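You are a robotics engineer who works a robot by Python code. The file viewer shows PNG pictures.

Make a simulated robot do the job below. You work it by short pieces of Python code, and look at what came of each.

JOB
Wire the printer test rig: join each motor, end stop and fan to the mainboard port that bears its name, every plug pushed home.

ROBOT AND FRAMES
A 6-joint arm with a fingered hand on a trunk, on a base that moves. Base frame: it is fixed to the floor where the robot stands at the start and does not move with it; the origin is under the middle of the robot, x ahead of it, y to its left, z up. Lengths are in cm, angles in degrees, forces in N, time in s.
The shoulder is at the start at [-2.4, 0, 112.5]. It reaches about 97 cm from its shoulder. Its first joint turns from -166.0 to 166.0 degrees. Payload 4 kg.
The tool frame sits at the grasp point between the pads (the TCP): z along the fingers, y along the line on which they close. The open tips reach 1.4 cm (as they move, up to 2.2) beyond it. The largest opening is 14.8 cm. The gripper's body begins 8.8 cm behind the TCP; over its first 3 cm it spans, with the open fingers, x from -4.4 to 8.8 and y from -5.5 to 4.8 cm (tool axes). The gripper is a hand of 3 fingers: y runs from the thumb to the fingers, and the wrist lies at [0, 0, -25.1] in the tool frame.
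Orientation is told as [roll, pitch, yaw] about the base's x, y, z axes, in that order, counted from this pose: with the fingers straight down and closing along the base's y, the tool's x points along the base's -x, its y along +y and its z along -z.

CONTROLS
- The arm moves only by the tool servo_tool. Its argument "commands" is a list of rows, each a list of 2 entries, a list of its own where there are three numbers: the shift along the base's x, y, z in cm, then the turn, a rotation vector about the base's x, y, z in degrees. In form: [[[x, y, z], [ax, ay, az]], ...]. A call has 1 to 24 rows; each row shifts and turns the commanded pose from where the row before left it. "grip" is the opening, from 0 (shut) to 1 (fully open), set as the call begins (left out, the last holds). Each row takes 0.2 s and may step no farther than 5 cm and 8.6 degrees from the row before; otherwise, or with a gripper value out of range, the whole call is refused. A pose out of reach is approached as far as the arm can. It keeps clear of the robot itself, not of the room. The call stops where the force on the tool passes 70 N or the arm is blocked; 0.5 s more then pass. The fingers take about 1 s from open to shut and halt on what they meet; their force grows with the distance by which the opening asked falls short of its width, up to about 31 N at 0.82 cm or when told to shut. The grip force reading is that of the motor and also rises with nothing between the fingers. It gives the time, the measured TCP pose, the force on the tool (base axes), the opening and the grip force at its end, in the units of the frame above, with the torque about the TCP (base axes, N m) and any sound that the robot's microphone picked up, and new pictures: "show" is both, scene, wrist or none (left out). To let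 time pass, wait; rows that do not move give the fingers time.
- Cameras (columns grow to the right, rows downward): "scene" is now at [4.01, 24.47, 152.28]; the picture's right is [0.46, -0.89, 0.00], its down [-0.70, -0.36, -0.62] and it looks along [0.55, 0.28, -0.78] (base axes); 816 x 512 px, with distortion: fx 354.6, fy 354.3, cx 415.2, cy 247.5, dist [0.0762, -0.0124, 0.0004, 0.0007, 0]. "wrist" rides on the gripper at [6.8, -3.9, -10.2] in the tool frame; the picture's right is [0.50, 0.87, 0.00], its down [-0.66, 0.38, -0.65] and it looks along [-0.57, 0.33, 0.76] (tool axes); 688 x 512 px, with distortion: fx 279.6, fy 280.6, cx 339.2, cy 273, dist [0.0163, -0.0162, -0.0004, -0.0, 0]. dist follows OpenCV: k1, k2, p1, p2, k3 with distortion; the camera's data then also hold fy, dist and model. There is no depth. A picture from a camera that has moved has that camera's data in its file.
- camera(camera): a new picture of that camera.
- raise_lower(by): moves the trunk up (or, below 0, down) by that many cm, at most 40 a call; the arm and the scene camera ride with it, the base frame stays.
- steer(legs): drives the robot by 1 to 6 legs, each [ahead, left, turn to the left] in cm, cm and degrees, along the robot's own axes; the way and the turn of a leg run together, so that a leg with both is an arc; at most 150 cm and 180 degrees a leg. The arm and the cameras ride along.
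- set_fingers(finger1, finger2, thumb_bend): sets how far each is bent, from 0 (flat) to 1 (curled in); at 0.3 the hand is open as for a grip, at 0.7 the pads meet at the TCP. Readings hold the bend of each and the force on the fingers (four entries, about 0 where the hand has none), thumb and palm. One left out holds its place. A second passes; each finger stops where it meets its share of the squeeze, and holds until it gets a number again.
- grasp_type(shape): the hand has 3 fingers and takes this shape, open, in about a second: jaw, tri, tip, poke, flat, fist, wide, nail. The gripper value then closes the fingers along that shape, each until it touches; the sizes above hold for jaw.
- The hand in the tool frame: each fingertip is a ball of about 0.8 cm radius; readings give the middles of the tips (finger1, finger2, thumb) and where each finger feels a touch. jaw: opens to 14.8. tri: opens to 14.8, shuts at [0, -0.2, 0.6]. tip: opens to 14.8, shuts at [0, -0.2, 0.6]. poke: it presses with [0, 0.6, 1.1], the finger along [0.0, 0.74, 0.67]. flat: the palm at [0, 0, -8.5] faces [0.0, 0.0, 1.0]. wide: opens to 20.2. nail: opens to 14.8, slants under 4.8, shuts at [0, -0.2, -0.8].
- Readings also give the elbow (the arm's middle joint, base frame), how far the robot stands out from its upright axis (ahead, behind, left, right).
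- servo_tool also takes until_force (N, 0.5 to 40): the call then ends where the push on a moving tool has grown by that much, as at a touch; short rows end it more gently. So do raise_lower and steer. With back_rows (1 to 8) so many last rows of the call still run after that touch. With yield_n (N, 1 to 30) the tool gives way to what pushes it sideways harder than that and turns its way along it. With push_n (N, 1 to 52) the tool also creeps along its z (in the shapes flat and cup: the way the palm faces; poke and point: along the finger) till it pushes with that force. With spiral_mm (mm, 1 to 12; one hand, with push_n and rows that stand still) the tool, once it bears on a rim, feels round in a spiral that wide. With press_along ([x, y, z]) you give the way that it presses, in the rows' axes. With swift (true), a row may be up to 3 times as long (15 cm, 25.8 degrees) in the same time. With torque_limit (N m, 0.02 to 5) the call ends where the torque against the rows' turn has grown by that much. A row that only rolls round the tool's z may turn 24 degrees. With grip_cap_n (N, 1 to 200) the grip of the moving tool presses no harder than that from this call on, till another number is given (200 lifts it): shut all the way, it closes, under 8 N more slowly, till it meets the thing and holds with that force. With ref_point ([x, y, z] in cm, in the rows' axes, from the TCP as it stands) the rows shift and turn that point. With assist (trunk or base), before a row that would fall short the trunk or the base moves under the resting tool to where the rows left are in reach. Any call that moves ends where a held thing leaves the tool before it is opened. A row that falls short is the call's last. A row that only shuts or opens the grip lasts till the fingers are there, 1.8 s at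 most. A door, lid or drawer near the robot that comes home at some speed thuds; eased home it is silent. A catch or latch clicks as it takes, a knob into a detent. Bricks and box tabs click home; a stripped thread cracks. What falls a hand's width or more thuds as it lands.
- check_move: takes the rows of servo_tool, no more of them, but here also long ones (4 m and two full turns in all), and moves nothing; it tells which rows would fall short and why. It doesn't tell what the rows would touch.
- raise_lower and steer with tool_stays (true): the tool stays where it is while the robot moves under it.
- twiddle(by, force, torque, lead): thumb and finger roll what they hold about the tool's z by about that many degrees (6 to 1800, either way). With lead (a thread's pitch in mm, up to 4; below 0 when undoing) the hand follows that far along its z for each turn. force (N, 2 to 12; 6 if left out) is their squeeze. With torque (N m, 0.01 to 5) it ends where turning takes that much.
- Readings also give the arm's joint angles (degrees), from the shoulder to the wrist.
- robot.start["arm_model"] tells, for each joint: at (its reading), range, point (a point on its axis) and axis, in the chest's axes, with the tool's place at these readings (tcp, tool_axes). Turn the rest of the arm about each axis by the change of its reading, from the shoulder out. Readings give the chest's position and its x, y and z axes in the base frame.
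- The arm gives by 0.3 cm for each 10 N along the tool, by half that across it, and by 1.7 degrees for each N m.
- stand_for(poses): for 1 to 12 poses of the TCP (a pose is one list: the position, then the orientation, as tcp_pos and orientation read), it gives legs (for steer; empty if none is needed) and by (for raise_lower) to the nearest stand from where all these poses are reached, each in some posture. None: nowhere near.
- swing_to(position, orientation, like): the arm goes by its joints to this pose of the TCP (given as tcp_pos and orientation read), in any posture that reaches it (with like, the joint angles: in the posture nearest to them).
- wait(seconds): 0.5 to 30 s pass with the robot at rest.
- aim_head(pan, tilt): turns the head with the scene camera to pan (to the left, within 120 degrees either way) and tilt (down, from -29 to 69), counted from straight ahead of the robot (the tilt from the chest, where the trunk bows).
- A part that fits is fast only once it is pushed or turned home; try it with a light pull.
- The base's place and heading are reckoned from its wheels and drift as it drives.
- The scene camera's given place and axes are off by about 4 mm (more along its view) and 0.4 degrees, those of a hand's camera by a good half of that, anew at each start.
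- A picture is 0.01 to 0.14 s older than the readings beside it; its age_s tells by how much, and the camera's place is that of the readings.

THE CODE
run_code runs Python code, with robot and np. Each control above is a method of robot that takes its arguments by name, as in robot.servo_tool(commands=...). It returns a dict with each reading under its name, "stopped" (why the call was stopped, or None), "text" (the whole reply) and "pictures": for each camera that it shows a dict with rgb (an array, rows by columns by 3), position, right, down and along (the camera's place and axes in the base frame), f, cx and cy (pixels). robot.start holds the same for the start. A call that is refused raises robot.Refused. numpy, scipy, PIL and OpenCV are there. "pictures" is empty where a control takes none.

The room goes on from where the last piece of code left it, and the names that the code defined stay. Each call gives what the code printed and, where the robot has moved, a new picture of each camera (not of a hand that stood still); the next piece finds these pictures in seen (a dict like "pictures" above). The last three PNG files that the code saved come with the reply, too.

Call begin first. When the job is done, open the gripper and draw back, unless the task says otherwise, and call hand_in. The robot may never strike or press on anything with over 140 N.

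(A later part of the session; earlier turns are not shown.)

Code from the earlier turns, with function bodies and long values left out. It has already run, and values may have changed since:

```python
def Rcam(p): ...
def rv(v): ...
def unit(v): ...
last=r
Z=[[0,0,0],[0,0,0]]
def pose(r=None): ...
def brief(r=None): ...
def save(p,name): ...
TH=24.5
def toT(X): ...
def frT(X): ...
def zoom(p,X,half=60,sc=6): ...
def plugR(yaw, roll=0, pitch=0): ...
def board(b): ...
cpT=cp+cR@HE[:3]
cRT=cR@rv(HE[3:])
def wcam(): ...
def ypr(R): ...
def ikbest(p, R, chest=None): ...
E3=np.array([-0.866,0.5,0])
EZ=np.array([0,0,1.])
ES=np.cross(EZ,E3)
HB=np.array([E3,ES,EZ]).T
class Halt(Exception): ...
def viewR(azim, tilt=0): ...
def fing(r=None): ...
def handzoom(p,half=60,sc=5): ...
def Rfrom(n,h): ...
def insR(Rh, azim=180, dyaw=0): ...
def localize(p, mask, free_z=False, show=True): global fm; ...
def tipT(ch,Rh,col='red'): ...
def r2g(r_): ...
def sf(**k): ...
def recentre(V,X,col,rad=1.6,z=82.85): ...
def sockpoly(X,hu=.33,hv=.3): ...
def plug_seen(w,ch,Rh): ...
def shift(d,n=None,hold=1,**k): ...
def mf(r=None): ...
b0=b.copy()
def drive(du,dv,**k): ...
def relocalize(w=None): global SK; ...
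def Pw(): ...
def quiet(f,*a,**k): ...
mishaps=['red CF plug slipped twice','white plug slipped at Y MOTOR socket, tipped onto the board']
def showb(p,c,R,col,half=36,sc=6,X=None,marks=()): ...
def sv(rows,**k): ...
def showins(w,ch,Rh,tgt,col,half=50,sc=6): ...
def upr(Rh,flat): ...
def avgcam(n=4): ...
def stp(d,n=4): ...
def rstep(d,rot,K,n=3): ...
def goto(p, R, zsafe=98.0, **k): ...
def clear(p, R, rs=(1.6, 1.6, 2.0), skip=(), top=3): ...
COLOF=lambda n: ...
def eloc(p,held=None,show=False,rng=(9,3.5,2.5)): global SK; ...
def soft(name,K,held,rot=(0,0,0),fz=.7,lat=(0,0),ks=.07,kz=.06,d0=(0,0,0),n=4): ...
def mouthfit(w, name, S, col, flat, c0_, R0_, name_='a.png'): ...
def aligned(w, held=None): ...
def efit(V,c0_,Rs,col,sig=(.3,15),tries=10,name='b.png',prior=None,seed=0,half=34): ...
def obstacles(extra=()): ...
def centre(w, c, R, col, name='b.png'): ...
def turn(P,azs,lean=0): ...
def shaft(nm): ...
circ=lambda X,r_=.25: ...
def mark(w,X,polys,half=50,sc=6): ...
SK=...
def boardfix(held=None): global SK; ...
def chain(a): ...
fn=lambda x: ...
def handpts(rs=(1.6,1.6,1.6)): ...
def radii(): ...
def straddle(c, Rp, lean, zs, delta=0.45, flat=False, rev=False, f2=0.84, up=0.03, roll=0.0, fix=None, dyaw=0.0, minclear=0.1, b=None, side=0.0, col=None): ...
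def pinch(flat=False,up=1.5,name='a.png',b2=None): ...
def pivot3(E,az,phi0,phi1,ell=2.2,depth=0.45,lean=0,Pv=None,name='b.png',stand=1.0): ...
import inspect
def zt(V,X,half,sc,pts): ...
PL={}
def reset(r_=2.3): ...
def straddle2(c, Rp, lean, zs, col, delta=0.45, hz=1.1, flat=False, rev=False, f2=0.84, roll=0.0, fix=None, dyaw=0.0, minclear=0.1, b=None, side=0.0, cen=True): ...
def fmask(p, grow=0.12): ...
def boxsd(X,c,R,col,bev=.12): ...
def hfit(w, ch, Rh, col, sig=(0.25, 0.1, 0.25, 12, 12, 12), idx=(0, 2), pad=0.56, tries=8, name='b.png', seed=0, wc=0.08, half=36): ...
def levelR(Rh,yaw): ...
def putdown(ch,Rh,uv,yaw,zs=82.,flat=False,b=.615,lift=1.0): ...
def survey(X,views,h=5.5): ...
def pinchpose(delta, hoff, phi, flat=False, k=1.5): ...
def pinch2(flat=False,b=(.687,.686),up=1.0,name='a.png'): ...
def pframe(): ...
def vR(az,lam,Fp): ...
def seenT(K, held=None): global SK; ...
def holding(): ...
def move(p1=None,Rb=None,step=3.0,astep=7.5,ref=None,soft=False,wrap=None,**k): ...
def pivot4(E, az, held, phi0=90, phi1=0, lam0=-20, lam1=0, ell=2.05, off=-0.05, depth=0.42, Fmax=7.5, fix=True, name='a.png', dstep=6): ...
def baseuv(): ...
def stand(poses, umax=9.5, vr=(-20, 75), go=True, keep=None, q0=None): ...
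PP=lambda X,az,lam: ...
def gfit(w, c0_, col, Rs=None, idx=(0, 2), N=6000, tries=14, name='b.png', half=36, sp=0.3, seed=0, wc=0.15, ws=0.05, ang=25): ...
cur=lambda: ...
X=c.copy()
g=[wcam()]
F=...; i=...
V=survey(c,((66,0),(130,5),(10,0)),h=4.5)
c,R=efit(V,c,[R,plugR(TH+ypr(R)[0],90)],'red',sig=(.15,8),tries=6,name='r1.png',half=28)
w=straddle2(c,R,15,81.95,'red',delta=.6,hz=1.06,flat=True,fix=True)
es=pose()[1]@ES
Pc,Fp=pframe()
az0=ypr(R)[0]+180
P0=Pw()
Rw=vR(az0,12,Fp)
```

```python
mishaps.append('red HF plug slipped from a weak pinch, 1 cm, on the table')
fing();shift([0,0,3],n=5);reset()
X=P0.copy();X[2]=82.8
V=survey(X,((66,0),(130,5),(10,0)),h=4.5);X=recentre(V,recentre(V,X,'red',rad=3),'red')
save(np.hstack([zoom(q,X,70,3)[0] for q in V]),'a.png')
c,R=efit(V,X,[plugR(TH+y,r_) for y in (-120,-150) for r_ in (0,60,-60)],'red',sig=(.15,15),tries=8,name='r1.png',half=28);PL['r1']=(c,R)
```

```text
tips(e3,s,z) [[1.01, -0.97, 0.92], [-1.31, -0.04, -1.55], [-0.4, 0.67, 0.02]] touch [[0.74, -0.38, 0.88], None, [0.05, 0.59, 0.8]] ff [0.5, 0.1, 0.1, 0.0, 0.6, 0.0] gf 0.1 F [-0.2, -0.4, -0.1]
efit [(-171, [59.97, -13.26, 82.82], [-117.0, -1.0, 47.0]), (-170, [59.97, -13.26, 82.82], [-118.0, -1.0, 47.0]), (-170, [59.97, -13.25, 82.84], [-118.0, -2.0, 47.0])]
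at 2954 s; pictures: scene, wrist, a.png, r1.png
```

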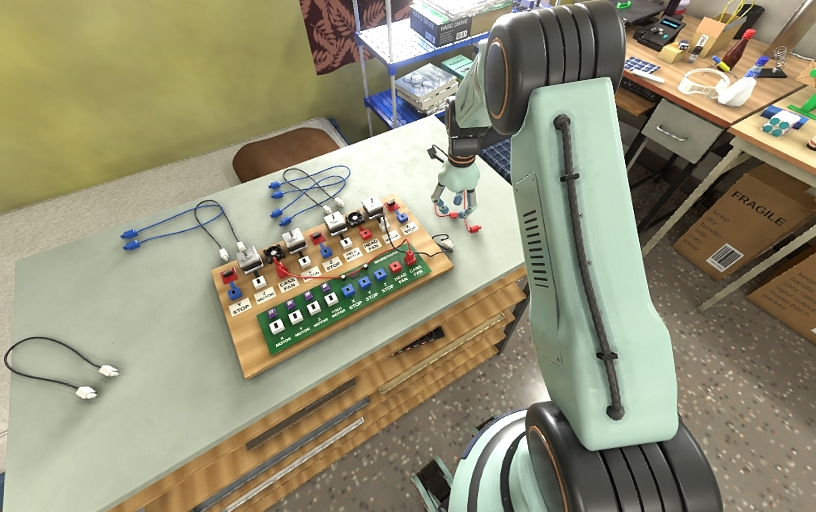

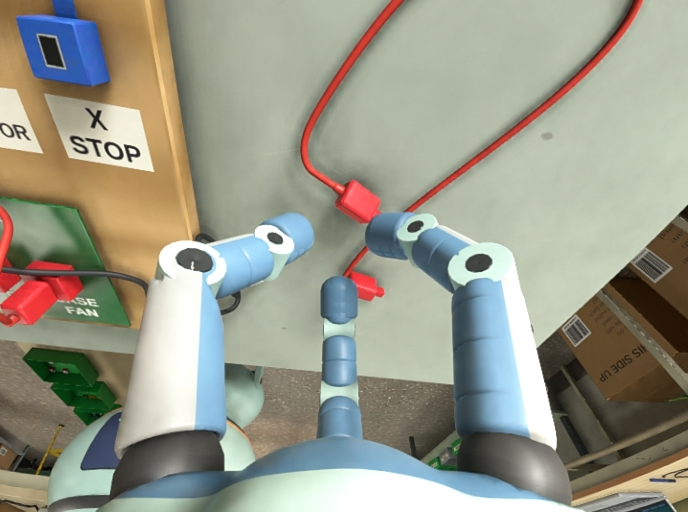

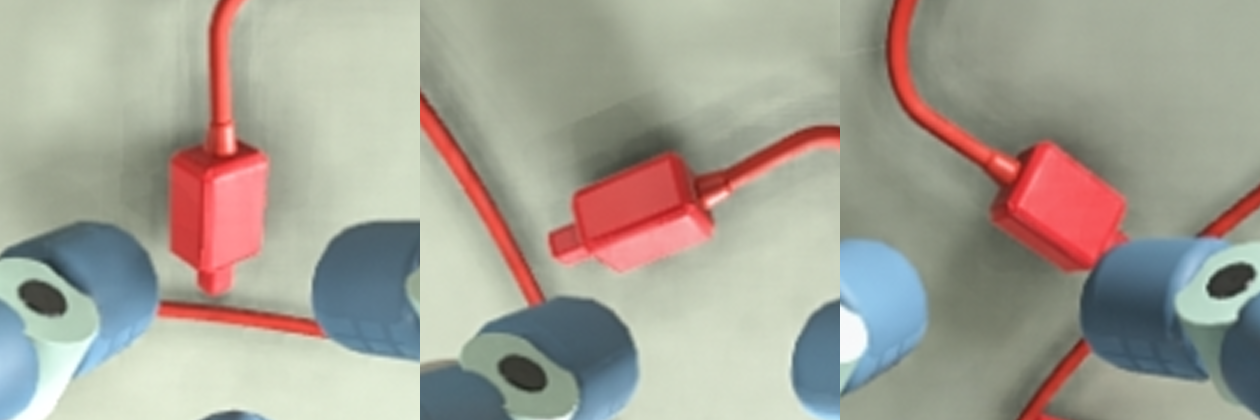

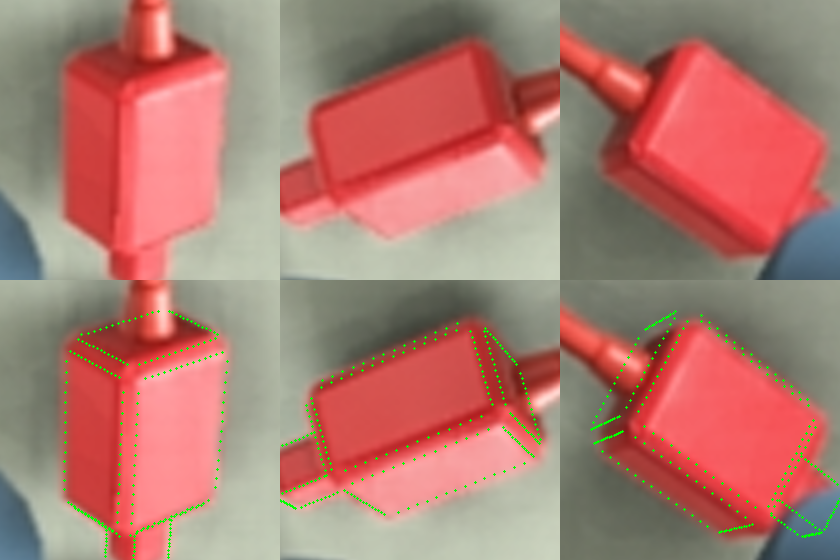

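```python
def VH(k):
    a=np.radians((30,150,-90)[k]);e=np.array([np.cos(a),np.sin(a),0]);return np.array([e,np.cross(EZ,e),EZ]).T
def vR2(az,lam,k,roll=0):
    R=viewR(az,lam)@HB@VH(k).T;n=-frT([np.cos(np.radians(az)),np.sin(np.radians(az)),0]);return rv(n*roll)@R   # roll>0 raises the plug's left side
def pairof(k): return [i for i in range(3) if i!=k]
def Pk(k): return np.array(last['fingertips'])[pairof(k)].mean(0)
def seenW(K): w=wcam();return w['position']+Rcam(w)@cRT.T@(K-cpT)
def fk_(k,r=None):
    r=r or last;T=np.array(r['fingertips'])@VH(k);ff=r['finger forces']
    print('tips',T.round(2).tolist(),'touch',[None if t is None else (np.array(t)@VH(k)).round(2).tolist() for t in (r.get('touch') or [])],'ff',[ff[0],ff[1],ff[4]],'gf',r['finger_force'],'F',toT(r.get('mean force') or r['contact_force']).round(1))
def gz(r_,cap=None,n=3):
    k={} if cap is None else dict(grip_cap_n=cap)
    return sv([Z]*n,grip=max(0.,r2g(r_)),**k)
c,R=PL['r1'];yw=ypr(R)[0];Rq=plugR(TH+yw);kk=0;lam=45
gz(2.2,200);Rg=vR2(yw+180,lam,kk,roll=7);K=Pk(kk)
P=c-Rq[:,0]*.72;P[2]=83.35
print(clear(P-Rg@K,Rg,(2.2,2.2,2.2)))
stand([(P+[0,0,4]-Rg@K,Rg),(P-Rg@K,Rg)],keep=False,go=False);print(ikbest(P-Rg@K,Rg))
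```

```text
[(0.13, 'table', 'f20'), (1.62, 'board', 'f27'), (3.5, 'dXS', 'body')]
stand 24 9.5 -13.0 from 8.6 10.3
(array([   6.,   55.,    0.,   77.,  -49.,   65., -154.]), True)
at 2954 s; pictures: scene, wrist
```

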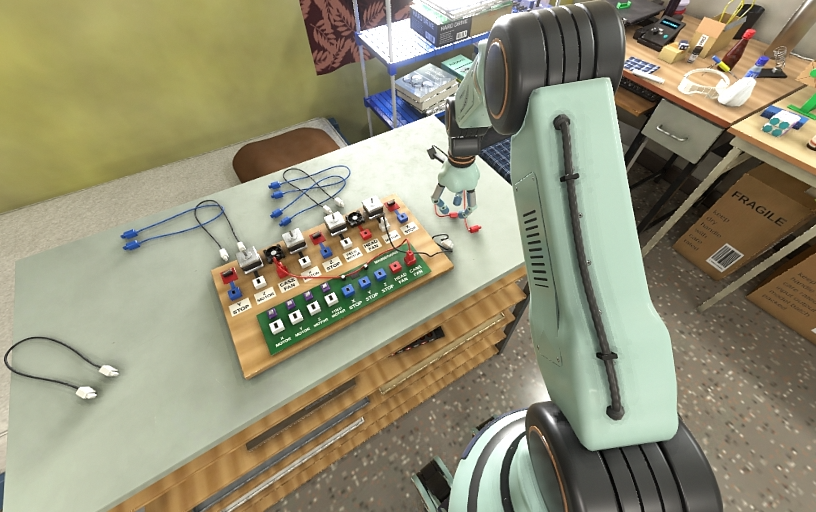

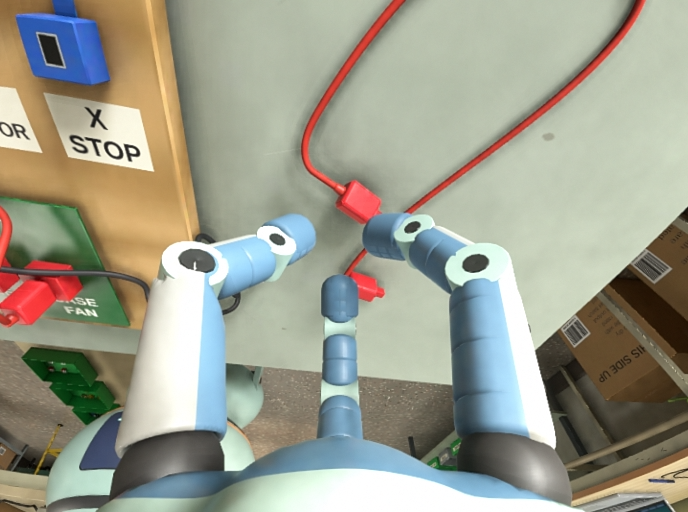

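```python
shift([0,0,4],n=2);drive(0,-18)
Rv=viewR(250,0);goto(c+[0,0,7]+Rv@E3*2,Rv);V=[avgcam(3)]
goto(P+[0,0,4]-Rg@K,Rg);V.append(avgcam(3));brief()
c,R=efit(V,c,[R],'red',sig=(.5,6),tries=6,name='r1.png',half=28)
yw=ypr(R)[0];Rq=plugR(TH+yw);Rg=vR2(yw+180,lam,kk,roll=7);P=c-Rq[:,0]*.72;P[2]=83.35
move(P+[0,0,1.5]-Rg@K,Rg,step=.8);shift(P+[0,0,.3]-seenW(K),hold=2);shift(P-seenW(K),hold=3);fk_(kk);print(toT(seenW(K)-P))
w=wcam();save(np.hstack([handzoom(w,50,4),showb(w,c,R,'red',50,4)]),'a.png')
```

```text
base [ 8.6 -6.8] 23.9 None
t 2967.2 p [59.83, 13.13, 88.42] o [18.5, 42.1, 120.9] F [0.0, -0.8, 1.0] w 2.78 ff [0.0, 0.0, 0.0, 0.0, 0.1, 0.0] J [-10.6, 51.6, 0.0, 77.1, -40.8, 75.4, -147.1]  
efit [(-91, [59.81, -13.06, 82.81], [-116.0, -1.0, 44.0]), (-90, [59.81, -13.05, 82.8], [-116.0, -0.0, 43.0]), (-88, [59.8, -13.07, 82.85], [-115.0, -0.0, 45.0])]
tips [[2.21, -0.02, 0.62], [-1.06, 1.92, 0.59], [-1.09, -1.91, 0.56]] touch [] ff [0.0, 0.1, 0.0] gf 0.0 F [-0.2 -0.2 -0.2]
[0.12 0.05 0.  ]
at 2970 s; pictures: scene, wrist, r1.png, a.png
```

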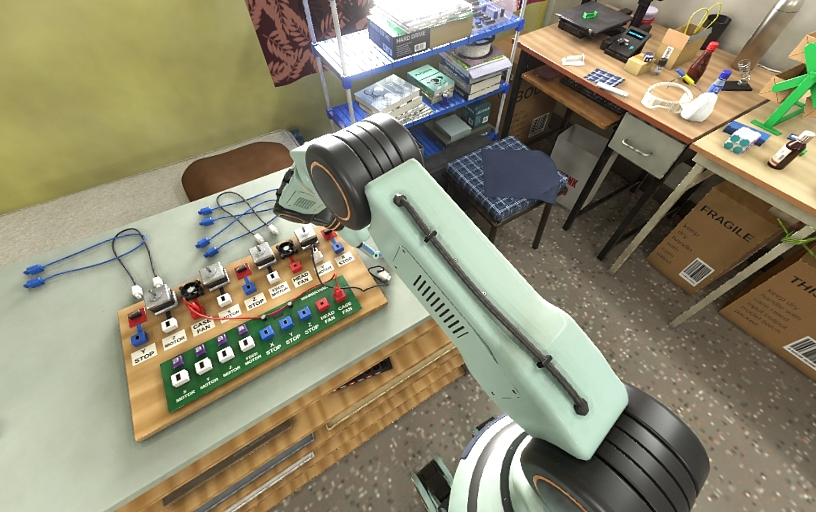

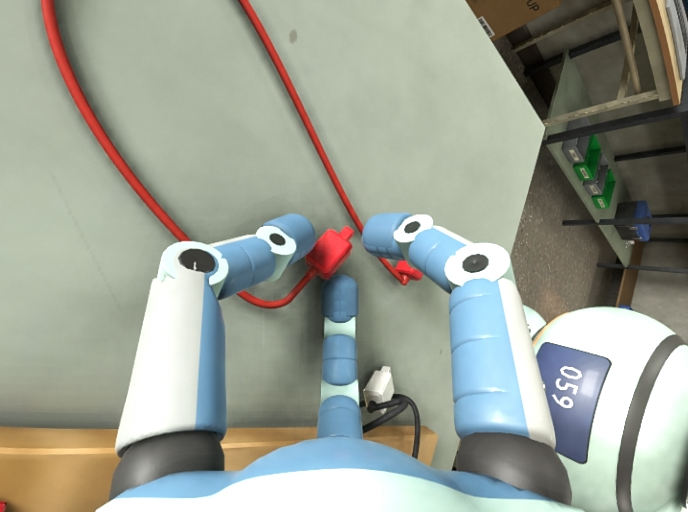

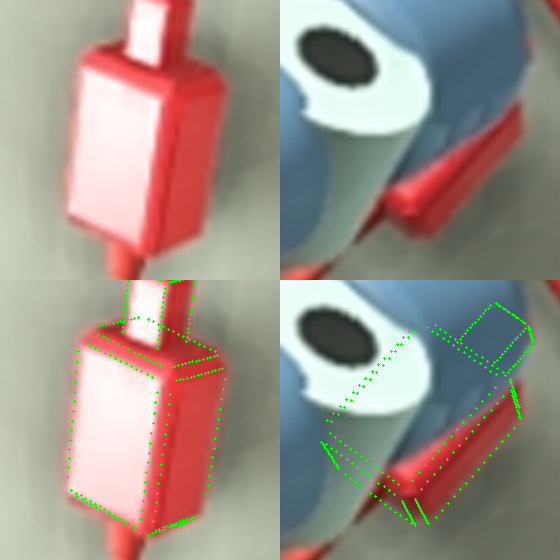

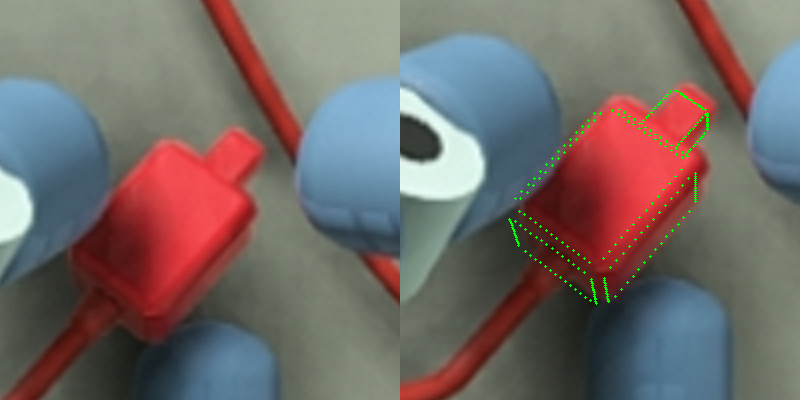

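```python
shift(Rq[:,0]*.3+[0,0,-.1],hold=2);g=[]
for r_,dz in ((1.9,-.12),(1.68,-.1),(1.48,-.08)):
    gz(r_,6,4);shift([0,0,dz],hold=3);print(r_,round(seenW(Pk(kk))[2]-82,2),end=' ');fk_(kk);g.append(wcam())
save(np.hstack([handzoom(q,44,4) for q in g]),'a.png')
```

```text
1.9 1.3 tips [[1.66, -0.02, 0.63], [-0.89, 1.61, 0.62], [-0.86, -1.57, 0.4]] touch [] ff [0.0, 0.1, 0.0] gf 0.6 F [0.2 0.2 0.3]
1.68 1.16 tips [[1.39, 0.04, 0.48], [-0.75, 1.29, 0.56], [-0.86, -1.43, 0.62]] touch [None, [-0.65, 0.57, 0.6], [-0.91, -0.79, 0.7]] ff [0.1, 0.5, 0.6] gf 0.5 F [-0.1  0.3  0.3]
1.48 1.23 tips [[0.98, 0.01, 0.32], [-0.61, 1.2, 0.51], [-0.69, -1.27, 0.51]] touch [None, [-0.62, 0.57, 0.46], [-0.66, -0.77, 0.63]] ff [0.0, 1.9, 2.0] gf 3.2 F [-0.3  0.1  0.3]
at 2978 s; pictures: scene, wrist, a.png
```

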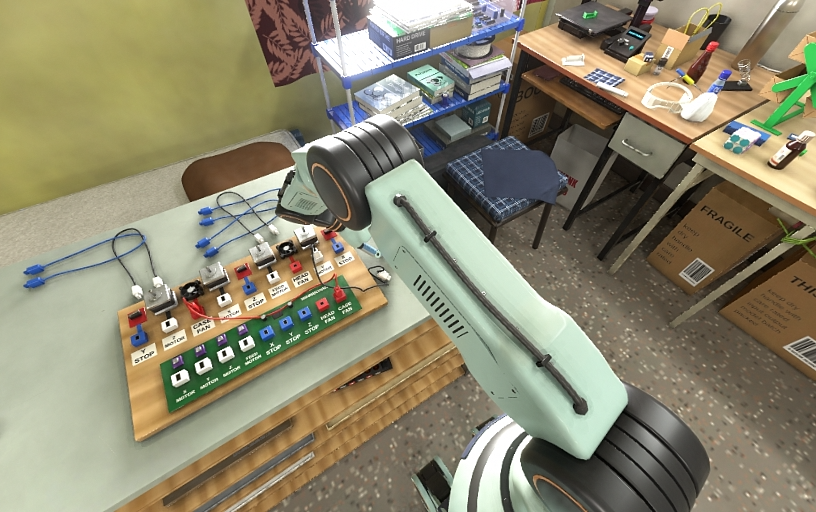

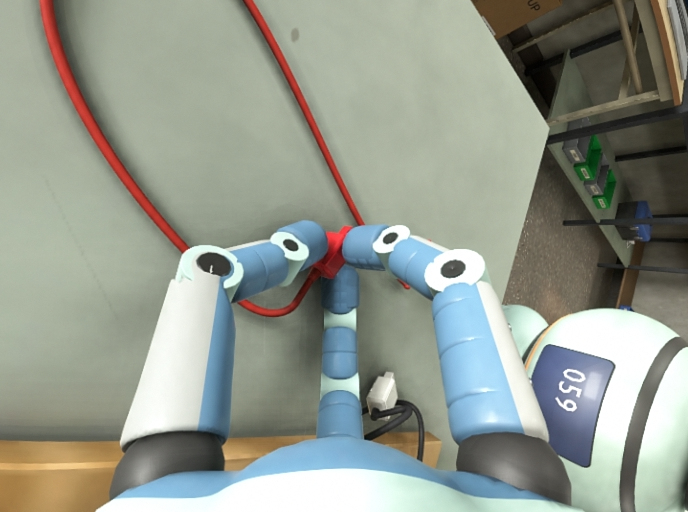

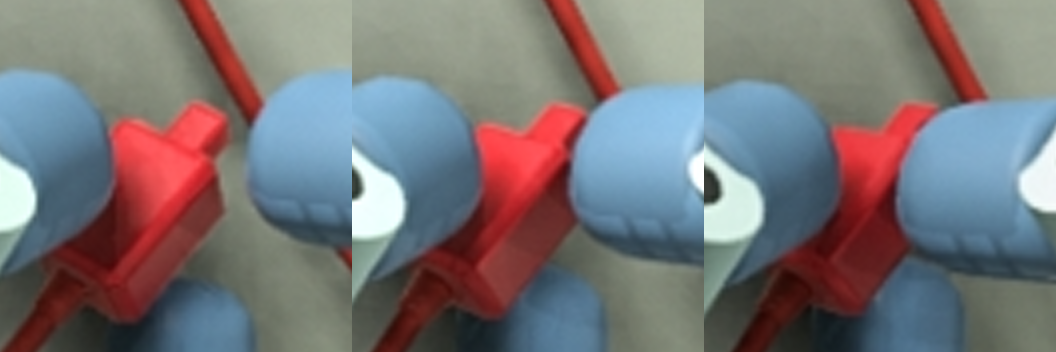

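```python
g=[]
for i in range(3):
    F=stp([0,0,-.08],3);print(round(seenW(Pk(kk))[2]-82,2),end=' ');fk_(kk)
    if F[2]>3: break
g.append(wcam())
sv([Z]*8,grip=0.,grip_cap_n=7);fk_(kk);g.append(wcam())
sv([Z]*5);fk_(kk);g.append(wcam())
save(np.hstack([handzoom(q,44,4) for q in g]),'a.png')
```

```text
1.12 tips [[0.98, 0.01, 0.32], [-0.61, 1.2, 0.51], [-0.69, -1.27, 0.51]] touch [[0.72, -0.45, 1.18], [-0.59, 0.56, 0.55], [-0.72, -0.75, 0.5]] ff [1.9, 2.8, 3.1] gf 5.1 F [-0.1  0.   1.1]
1.09 tips [[0.98, 0.01, 0.32], [-0.61, 1.2, 0.51], [-0.69, -1.27, 0.51]] touch [[0.73, -0.32, 1.19], [-0.67, 0.49, 0.59], [-0.72, -0.73, 0.48]] ff [2.7, 2.3, 2.7] gf 5.2 F [ 0.1 -0.5  2.8]
1.15 tips [[1.0, -0.13, 0.22], [-0.61, 1.2, 0.51], [-0.69, -1.27, 0.51]] touch [[0.72, -0.08, 1.24], [-0.7, 0.44, 0.5], [-0.76, -0.74, 0.63]] ff [4.7, 2.7, 4.1] gf 5.7 F [ 1.5 -0.3  5.5]
tips [[0.98, -0.1, 0.39], [-0.68, 1.08, 0.46], [-0.69, -1.27, 0.51]] touch [[0.74, -0.12, 1.16], [-0.58, 0.45, 0.54], [-0.72, -0.71, 0.56]] ff [6.5, 4.3, 5.8] gf 7.1 F [ 1.4 -0.8  5.7]
tips [[0.98, -0.1, 0.39], [-0.68, 1.08, 0.46], [-0.69, -1.27, 0.51]] touch [[0.76, -0.18, 1.17], [-0.63, 0.45, 0.47], [-0.79, -0.79, 0.6]] ff [6.4, 4.3, 5.7] gf 7.1 F [ 1.  -1.1  5.4]
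at 2985 s; pictures: scene, wrist, a.png
```

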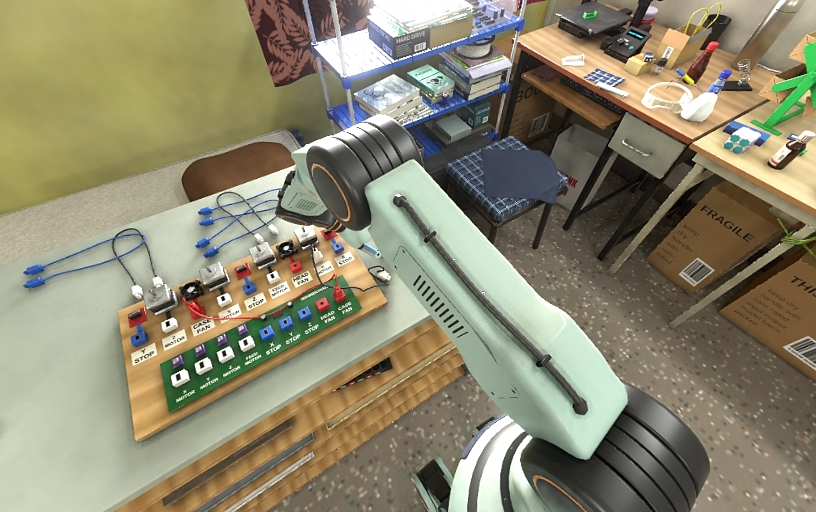

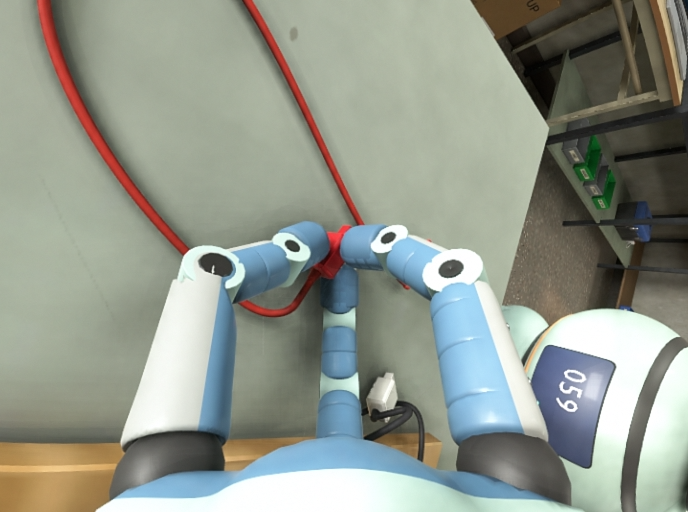

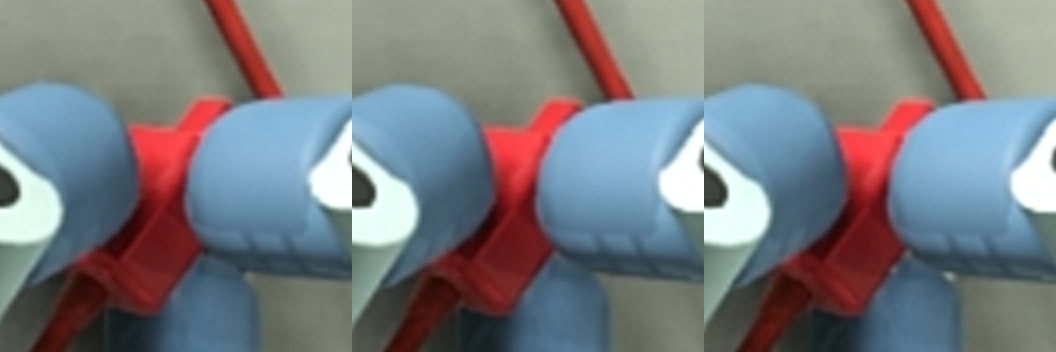

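```python
g=[]
for i in range(8):
    r=sv([[[0,0,.1],[0,0,0]]]*2+[Z]*3);print(round(seenW(Pk(kk))[2]-82,2),end=' ');fk_(kk)
    if i%2: g.append(wcam())
    if r['stopped'] or min(r['finger forces'][1],r['finger forces'][4])<1: print(r['stopped']);break
save(np.hstack([handzoom(q,40,4) for q in g]),'a.png')
```

```text
1.39 tips [[0.77, 0.02, 0.39], [-0.6, 1.18, 0.58], [-0.66, -1.24, 0.44]] touch [[0.51, -0.39, 1.14], [-0.7, 0.52, 0.54], [-0.71, -0.69, 0.46]] ff [4.7, 4.6, 4.9] gf 6.7 F [ 0.3 -0.9  2.4]
1.5 tips [[0.8, 0.03, 0.27], [-0.76, 1.11, 0.52], [-0.66, -1.24, 0.44]] touch [[0.4, -0.33, 1.02], [-0.7, 0.57, 0.49], [-0.74, -0.73, 0.48]] ff [1.6, 4.9, 5.4] gf 7.6 F [-0.1  0.2  0.1]
1.68 tips [[0.67, -0.04, 0.19], [-0.76, 1.11, 0.52], [-0.66, -1.24, 0.44]] touch [[0.31, -0.34, 0.97], [-0.72, 0.55, 0.46], [-0.72, -0.58, 0.47]] ff [1.3, 5.8, 6.3] gf 6.5 F [-0.   0.2 -0. ]
1.79 tips [[0.74, -0.01, 0.22], [-0.57, 1.13, 0.45], [-0.66, -1.24, 0.44]] touch [[0.4, -0.37, 0.97], [-0.75, 0.6, 0.44], [-0.74, -0.62, 0.53]] ff [0.7, 6.6, 6.7] gf 7.0 F [ 0.3 -0.3 -0. ]
2.0 tips [[0.83, 0.05, 0.35], [-0.57, 1.13, 0.45], [-0.66, -1.24, 0.44]] touch [[0.23, -0.39, 0.88], [-0.63, 0.61, 0.42], [-0.72, -0.6, 0.53]] ff [0.5, 6.7, 6.7] gf 7.0 F [-0.5 -0.   0. ]
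2.27 tips [[0.83, 0.05, 0.35], [-0.57, 1.13, 0.45], [-0.66, -1.24, 0.44]] touch [[0.31, -0.25, 0.96], [-0.69, 0.61, 0.48], [-0.73, -0.62, 0.47]] ff [0.5, 6.7, 6.7] gf 6.8 F [ 0.3 -0.3 -0.2]
2.51 tips [[0.83, 0.05, 0.35], [-0.67, 1.09, 0.48], [-0.66, -1.24, 0.44]] touch [[0.36, -0.24, 1.01], [-0.77, 0.64, 0.59], [-0.76, -0.59, 0.55]] ff [0.4, 6.3, 6.3] gf 6.7 F [ 0.1 -0.  -0. ]
2.67 tips [[0.83, 0.05, 0.35], [-0.67, 1.09, 0.48], [-0.66, -1.24, 0.44]] touch [[0.35, -0.34, 1.01], [-0.7, 0.69, 0.45], [-0.71, -0.59, 0.44]] ff [0.5, 6.2, 6.3] gf 7.4 F [ 0.2 -0.  -0.1]
at 2994 s; pictures: scene, wrist, a.png
```

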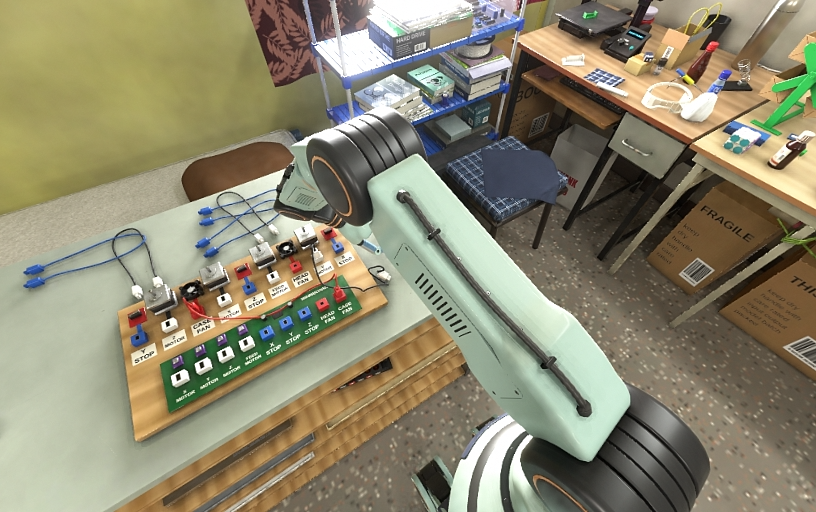

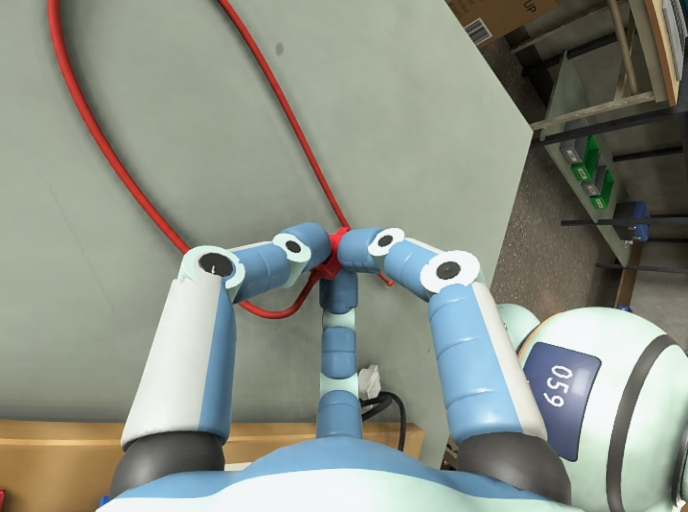

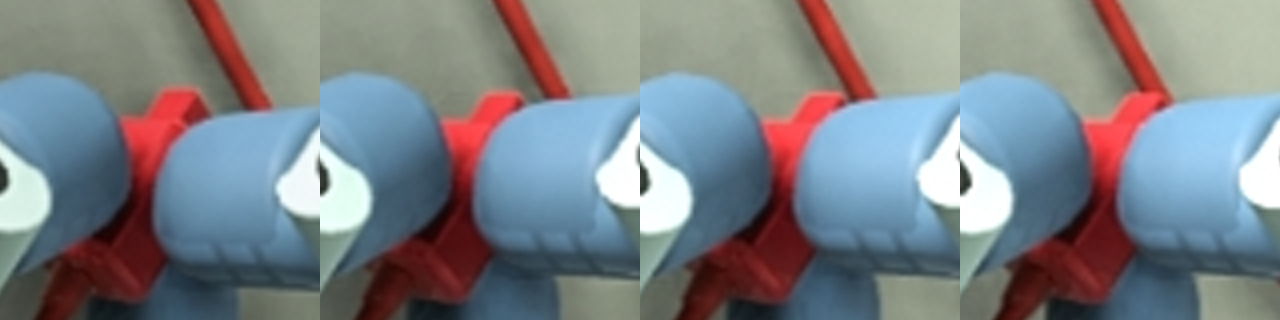

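```python
KK=0
def pframe():
    T=np.array(last['fingertips']);a,b=pairof(KK);H=VH(KK);s_=unit(T[a]-T[b]);s_*=np.sign(s_@H[:,1]);z_=unit(EZ-s_*(EZ@s_));return (T[a]+T[b])/2,np.array([np.cross(s_,z_),s_,z_]).T
def pinchpose(delta,hoff,phi,flat=False):
    Pc,Fp=pframe();f=np.radians(phi);n=Fp@[np.sin(f),0,np.cos(f)];h=Fp@[np.cos(f),0,-np.sin(f)];R=Rfrom(n,h)
    return Pc+n*delta-h*hoff,(R@rv([90,0,0]) if flat else R)
def hdesc(c,R):
    H=VH(KK);n,w,h=(H.T@R).T;return dict(c=(H.T@c).round(2).tolist(),phi=round(float(np.degrees(np.arctan2(n[0],n[2]))),1),yaw=round(float(np.degrees(np.arcsin(n[1]))),1),roll=round(float(np.degrees(np.arcsin(h[1]))),1))
move(pose()[0]+[0,0,3],step=1.)
Pc,Fp=pframe();P=frT([60,-8,91.]);Rw=vR(10,5,Fp);move(P-Rw@Pc,Rw,ref=Pc,step=1.2,astep=6);fk_(KK);brief()
ch,Rh=pinchpose(.4,.35,40);ch,Rh=hfit(avgcam(),ch,Rh,'red',sig=(.15,.15,.15,8,8,8),idx=pairof(KK),pad=.6)
```

```text
tips [[0.83, 0.05, 0.35], [-0.67, 1.09, 0.48], [-0.66, -1.24, 0.44]] touch [[0.37, -0.18, 0.94], [-0.73, 0.58, 0.56], [-0.67, -0.66, 0.51]] ff [0.4, 6.4, 6.3] gf 7.1 F [ 0.5 -0.8 -0.3]
t 2997.2 p [57.17, 17.07, 91.52] o [3.2, 3.9, 64.8] F [0.8, -0.5, -0.3] w 1.49 ff [0.4, 6.4, 0.0, 0.0, 6.3, 0.0] J [0.7, 34.1, 0.0, 92.5, -0.2, 50.9, -131.5]  
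-18.8 {'c': [-0.58, -0.06, 1.14], 'phi': 36.8, 'yaw': 0.3, 'roll': -0.2}
-18.2 {'c': [-0.55, -0.07, 1.05], 'phi': 36.8, 'yaw': -0.7, 'roll': -2.6}
-17.9 {'c': [-0.56, -0.07, 1.1], 'phi': 36.3, 'yaw': 0.5, 'roll': -1.7}
pinch in plug [[-0.57, -1.16, 0.31], [-0.61, 1.17, 0.36]]
at 2997 s; pictures: scene, wrist, b.png
```

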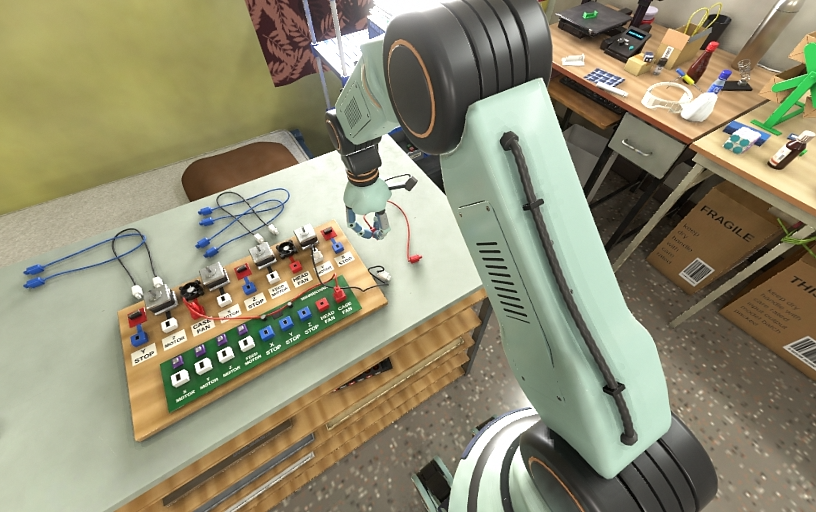

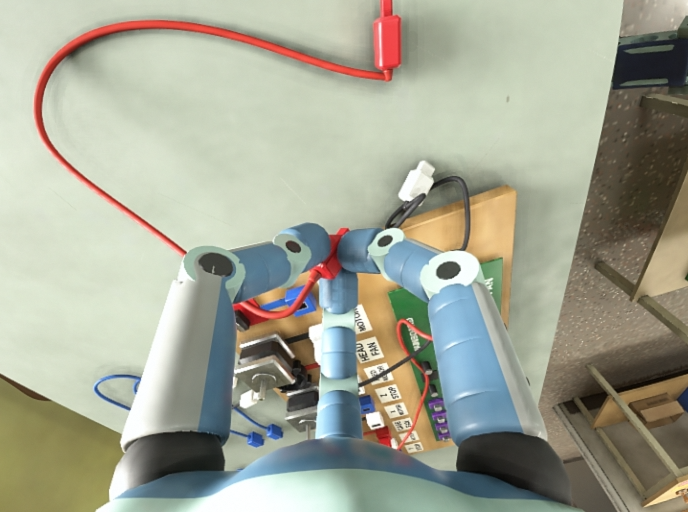

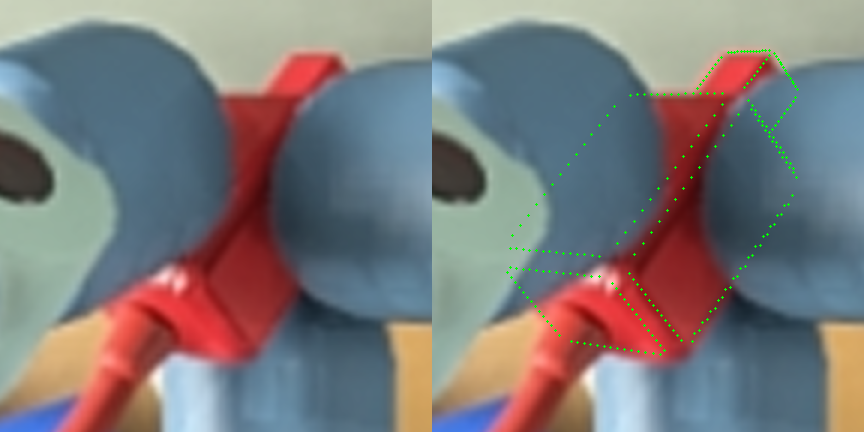

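```python
def pivot4(E,az,held,phi0=90,phi1=0,lam0=-20,lam1=0,ell=2.05,off=-.05,depth=.42,Fmax=5,fix=True,name='a.png',dstep=6):
    # E: function that gives the wall's top edge point (table frame); az: the wall's outward normal
    n=np.array([np.cos(np.radians(az)),np.sin(np.radians(az)),0]);k=np.array([0,0,1.]);Pc,Fp=pframe();fi=[(0,1,4)[i] for i in pairof(KK)]
    def arm(th): t=np.radians(th);return n*(ell*np.cos(t)+off*np.sin(t))+k*(ell*np.sin(t)-off*np.cos(t))
    th0=90-phi0-lam0;th1=90-phi1-lam1;Rw=vR(az,lam0,Fp)
    P=E()+arm(th0)-k*depth+n*.5;p1=frT(P+k*2.8+n*.3)-Rw@Pc
    if pose()[0][2]>p1[2]+1: move([p1[0],p1[1],pose()[0][2]],Rw,ref=Pc,step=1.5,astep=6)
    move(p1,Rw,ref=Pc,step=1.2,astep=6)
    for dz in (.9,0):
        Q,w=seenT(Pc,held) if fix else (toT(seenW(Pc)),None);P=E()+arm(th0)-k*depth+n*.5;d=P+k*dz-Q
        r=shift(frT(d),n=max(1,int(np.ceil(np.linalg.norm(d)/.45))),hold=3)
        if np.linalg.norm(mf())>1.5: raise Halt('touch on the way down %s'%mf())
    g=[wcam()]
    for i in range(14):
        F=stp(-n*.1,3)
        if F@n>.7: break
    else: raise Halt('no wall')
    Q,w=seenT(Pc,held) if fix else (toT(seenW(Pc)),None);x=(Q-E())@n;print('wall at',round(x,2),'nominal',round(arm(th0)@n,2),'height',round(Q[2]-E()[2],2),round(arm(th0)[2]-depth,2))
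    th0=float(np.clip(np.degrees(np.arccos(np.clip((x-off*np.sin(np.radians(th0)))/ell,0,1))),th0-10,th0+15))
    N=int(np.ceil((th1-th0)/dstep));out=[]
    for a,b in zip(np.linspace(0,1,N+1),np.linspace(0,1,N+1)[1:]):
        d=arm(th0+(th1-th0)*b)-arm(th0+(th1-th0)*a);rot=np.cross(k,n)*(lam1-lam0)*(b-a)
        F=rstep(d,rot,Pc,3);ff=last['finger forces'];out.append((round(float(F@n),1),round(float(F[2]),1),ff[fi[0]],ff[(0,1,4)[KK]]))
        if len(out)==N//2: g.append(wcam())
        if np.linalg.norm(F)>Fmax or ff[fi[0]]<2: print('abort at',b);break
    print(out);g.append(wcam());shift(frT(n*.4),n=2);shift(frT(n*.4+k*1.5),n=3);g.append(wcam());fk_(KK)
    if name: save(np.hstack([handzoom(q,40,4) for q in g]),name)
pivot4(lambda:SK['pHF']+[.965,0,0],0,(ch,Rh,'red'),phi0=37,phi1=3,lam0=0,lam1=0,ell=2.44,off=-.03,depth=.45);brief()
ch,Rh=pinchpose(.55,.38,5);ch,Rh=hfit(avgcam(),ch,Rh,'red',sig=(.15,.15,.15,8,8,8),idx=pairof(KK),pad=.6)
```

```text
no board fix
no board fix
no board fix
wall at 0.84 nominal 1.44 height 1.74 1.52
[(2.0, 0.3, 5.3, 1.3), (0.9, 0.1, 5.2, 1.1), (1.3, 0.2, 5.4, 1.0), (1.4, -0.1, 5.4, 1.0)]
tips [[0.64, -0.03, 0.15], [-0.51, 1.17, 0.51], [-0.69, -1.1, 0.4]] touch [[-0.08, 0.04, 0.41], [-0.42, 0.6, 0.48], [-0.6, -0.45, 0.47]] ff [1.6, 5.3, 5.0] gf 6.8 F [-0.7 -0.   0.1]
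t 3018.3 p [45.51, 29.73, 89.37] o [0.8, -0.6, 54.8] F [-0.6, -0.3, 0.1] w 1.45 ff [1.6, 5.3, 0.0, 0.0, 5.0, 0.0] J [-17.7, 30.5, 0.0, 105.3, -2.2, 36.7, -101.7]  
-17.5 {'c': [-0.8, 0.06, 1.11], 'phi': 15.2, 'yaw': -3.5, 'roll': -0.3}
-10.5 {'c': [-1.0, 0.05, 1.08], 'phi': -6.5, 'yaw': 0.4, 'roll': 2.0}
-9.7 {'c': [-0.84, 0.1, 1.08], 'phi': 7.5, 'yaw': 4.2, 'roll': -0.1}
pinch in plug [[-0.57, -1.08, 0.42], [-0.59, 1.2, 0.29]]
at 3018 s; pictures: scene, wrist, a.png, b.png
```

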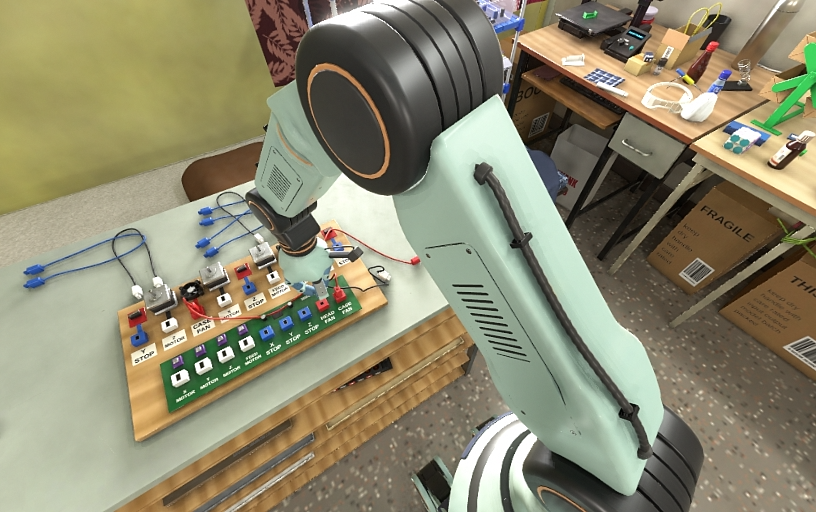

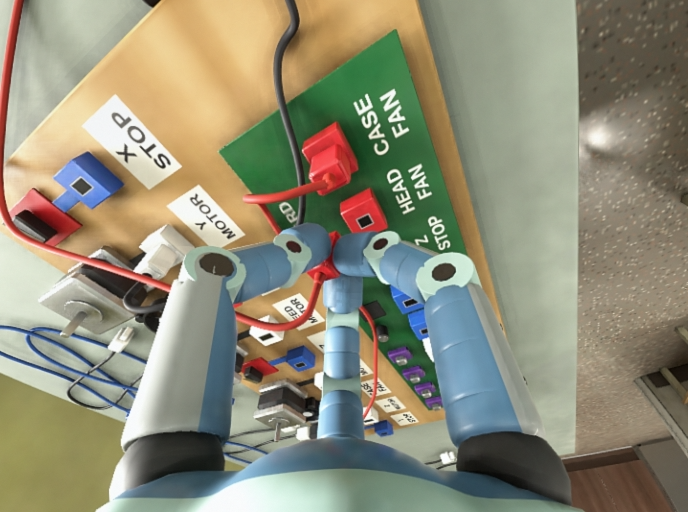

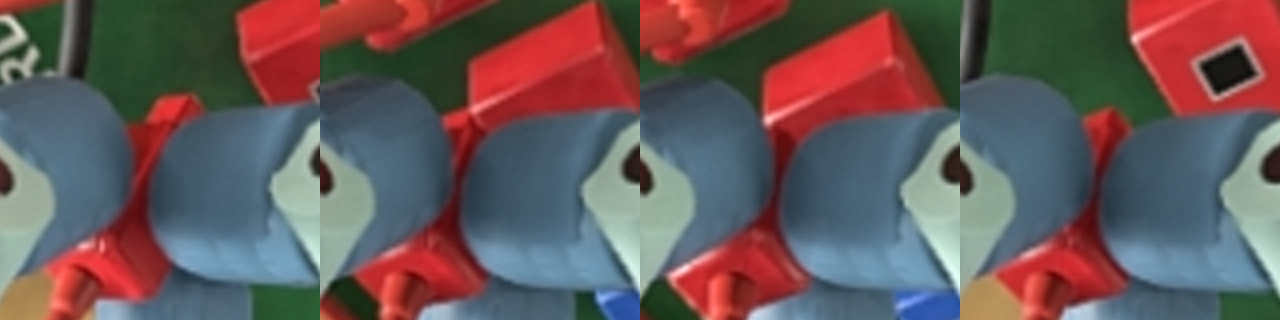

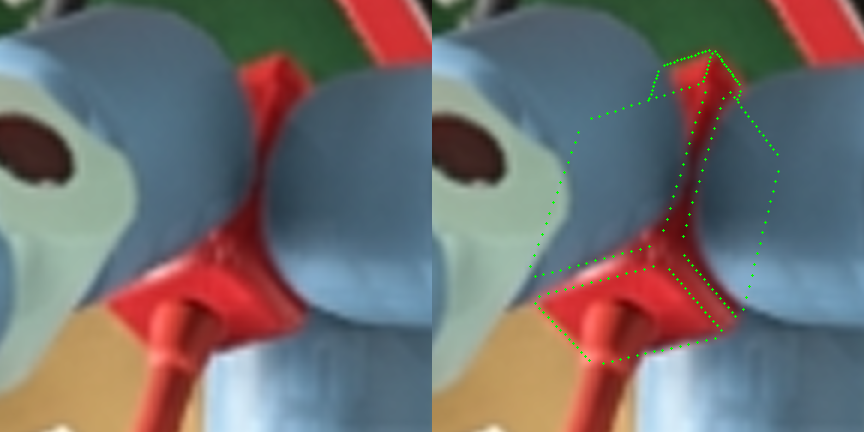

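```python
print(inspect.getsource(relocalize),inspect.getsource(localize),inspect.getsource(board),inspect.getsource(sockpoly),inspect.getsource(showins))
old=SK['pHF'].copy();w=relocalize();print(SK['pHF']-old,b0)
r=eloc(w,(ch,Rh,'red'),show=True)
```

```text
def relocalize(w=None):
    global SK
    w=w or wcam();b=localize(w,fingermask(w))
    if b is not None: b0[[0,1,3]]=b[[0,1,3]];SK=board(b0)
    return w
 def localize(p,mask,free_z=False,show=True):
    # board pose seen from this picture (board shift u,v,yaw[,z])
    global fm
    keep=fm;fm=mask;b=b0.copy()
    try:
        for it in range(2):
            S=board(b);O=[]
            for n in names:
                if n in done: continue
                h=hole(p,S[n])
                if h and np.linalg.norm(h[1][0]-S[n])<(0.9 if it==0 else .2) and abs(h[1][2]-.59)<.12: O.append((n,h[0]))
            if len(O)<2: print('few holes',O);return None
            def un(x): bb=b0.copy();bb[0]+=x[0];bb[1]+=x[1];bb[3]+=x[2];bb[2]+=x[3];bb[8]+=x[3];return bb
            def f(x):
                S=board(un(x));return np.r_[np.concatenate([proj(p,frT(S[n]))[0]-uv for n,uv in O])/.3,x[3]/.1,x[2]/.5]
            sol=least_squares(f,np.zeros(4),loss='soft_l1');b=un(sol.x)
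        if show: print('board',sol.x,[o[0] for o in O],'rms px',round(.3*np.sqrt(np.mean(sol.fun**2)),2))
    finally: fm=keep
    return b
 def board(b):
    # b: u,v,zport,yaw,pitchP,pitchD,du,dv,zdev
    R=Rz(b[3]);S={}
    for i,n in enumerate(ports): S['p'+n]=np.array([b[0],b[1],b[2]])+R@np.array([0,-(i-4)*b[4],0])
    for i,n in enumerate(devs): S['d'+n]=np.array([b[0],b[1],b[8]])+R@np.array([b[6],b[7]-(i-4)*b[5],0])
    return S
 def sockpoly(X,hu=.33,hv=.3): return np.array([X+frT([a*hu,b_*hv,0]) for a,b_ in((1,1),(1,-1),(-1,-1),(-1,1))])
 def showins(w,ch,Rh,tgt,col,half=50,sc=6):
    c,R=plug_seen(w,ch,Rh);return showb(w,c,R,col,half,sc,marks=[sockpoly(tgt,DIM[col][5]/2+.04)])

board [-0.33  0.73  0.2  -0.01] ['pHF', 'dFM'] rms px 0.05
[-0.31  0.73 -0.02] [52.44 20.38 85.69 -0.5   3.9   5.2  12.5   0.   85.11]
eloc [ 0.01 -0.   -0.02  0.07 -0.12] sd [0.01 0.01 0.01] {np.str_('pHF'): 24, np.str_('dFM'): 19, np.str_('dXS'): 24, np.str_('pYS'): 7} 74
at 3018 s; pictures: none, as the robot has not moved
```

```python
def refix(held=None):
    global SK
    w=wcam();r=eloc(w,held)
    if r is None or np.hypot(*r[1][:2])>.25 or STALE[0]:
        quiet(relocalize,w);r=eloc(w,held)
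    if r is None: print('no board fix')
    else: SK=dict(r[0]);b0[:2]=SK['pXS'][:2];STALE[0]=False
    return w
STALE=[False]
def seenT(K,held=None):
    w=refix(held);return toT(w['position']+Rcam(w)@cRT.T@(K-cpT)),w
_drive0=drive
def drive(du,dv,**k): STALE[0]=True;return _drive0(du,dv,**k)
def firm(cap):
    sv([Z]*8,grip=0.,grip_cap_n=cap);fk_(KK)
def above(name,held,azim,flat=False,h=.3,name_='b.png',zs=None,dyaw=0):
    ch,Rh,col=held;Ri=insR(upr(Rh,flat),azim,dyaw);K=tipT(ch,Rh,col);p1=frT(SK[name]+[0,0,3.0])-Ri@K;p0=pose()[0]
    if np.linalg.norm((p0-p1)[:2])>1.5:
        z=max(p1[2]+(zs or 1.5),p0[2])
        if p0[2]<z-.1: move([p0[0],p0[1],z],step=1.5)
        move([p1[0],p1[1],z],Ri,ref=K,step=1.5,astep=6)
    else: move([p1[0],p1[1],min(p1[2],p0[2]+.3)],Ri,ref=K,step=1.,astep=4)
    for hh in (1.2,h):
        Q,w=seenT(K,held);d=SK[name]+[0,0,hh]-Q
        if d[2]<0 or hh==h: shift(frT(d),n=max(1,int(np.ceil(np.linalg.norm(d)/.6))),hold=3)
    for i in range(4):
        Q,w=seenT(K,held);e=Q-SK[name]
        if np.abs(e[:2]).max()<.045 or i==3: break
        shift(frT([-e[0]*.85,-e[1]*.85,0]),n=1,hold=3)
    Rs=plug_seen(w,ch,Rh)[1];Ru=upr(Rs,flat);hT=toT(Ru[:,2]);print('tip-hole',e.round(2),'tilt',np.degrees(toT(-Rs[:,0])[:2]).round(1),'twist',round((np.degrees(np.arctan2(hT[1],hT[0]))-azim-b0[3]+90)%180-90,1),'F',mf().round(1))
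    if name_: save(np.hstack([zoom(w,plug_seen(w,ch,Rh)[0],44,5)[0],showins(w,ch,Rh,frT(SK[name]),col,44,5)]),name_)
    return w
firm(15);ch,Rh=hfit(avgcam(),ch,Rh,'red',sig=(.1,.1,.1,6,6,6),idx=pairof(KK),pad=.55,name='a.png')
w=above('dHF',(ch,Rh,'red'),180,h=.5);fk_(KK);brief()
```

```text
tips [[0.36, 0.04, 0.15], [-0.44, 0.95, 0.51], [-0.69, -1.1, 0.4]] touch [[-0.19, 0.04, 0.48], [-0.44, 0.62, 0.43], [-0.53, -0.55, 0.59]] ff [6.6, 12.9, 13.4] gf 14.8 F [ 0.1 -0.1 -0.2]
-1.4 {'c': [-0.73, 0.03, 1.05], 'phi': 15.4, 'yaw': -1.6, 'roll': -4.1}
-0.4 {'c': [-0.82, 0.04, 1.11], 'phi': 18.7, 'yaw': -2.5, 'roll': -5.0}
0.1 {'c': [-0.84, 0.03, 1.12], 'phi': 19.2, 'yaw': -2.5, 'roll': -7.7}
pinch in plug [[-0.47, -0.94, 0.36], [-0.59, 1.13, 0.29]]
tip-hole [0.01 0.04 0.34] tilt [ 0.5 -0. ] twist 0.0 F [-0.   0.1 -0.6]
tips [[0.33, -0.03, 0.2], [-0.52, 1.14, 0.52], [-0.69, -1.1, 0.4]] touch [[-0.25, 0.04, 0.25], [-0.52, 0.51, 0.48], [-0.6, -0.67, 0.51]] ff [5.9, 14.6, 14.8] gf 15.5 F [-0.   0.1 -0.6]
t 3025.7 p [53.93, 35.63, 87.96] o [-6.2, -13.7, 50.4] F [0.3, 0.3, -0.2] w 1.23 ff [5.9, 14.6, 0.0, 0.0, 14.8, 0.0] J [-18.7, 37.2, 0.0, 96.1, -15.2, 25.8, -84.8]
at 3026 s; pictures: scene, wrist, a.png, b.png
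```

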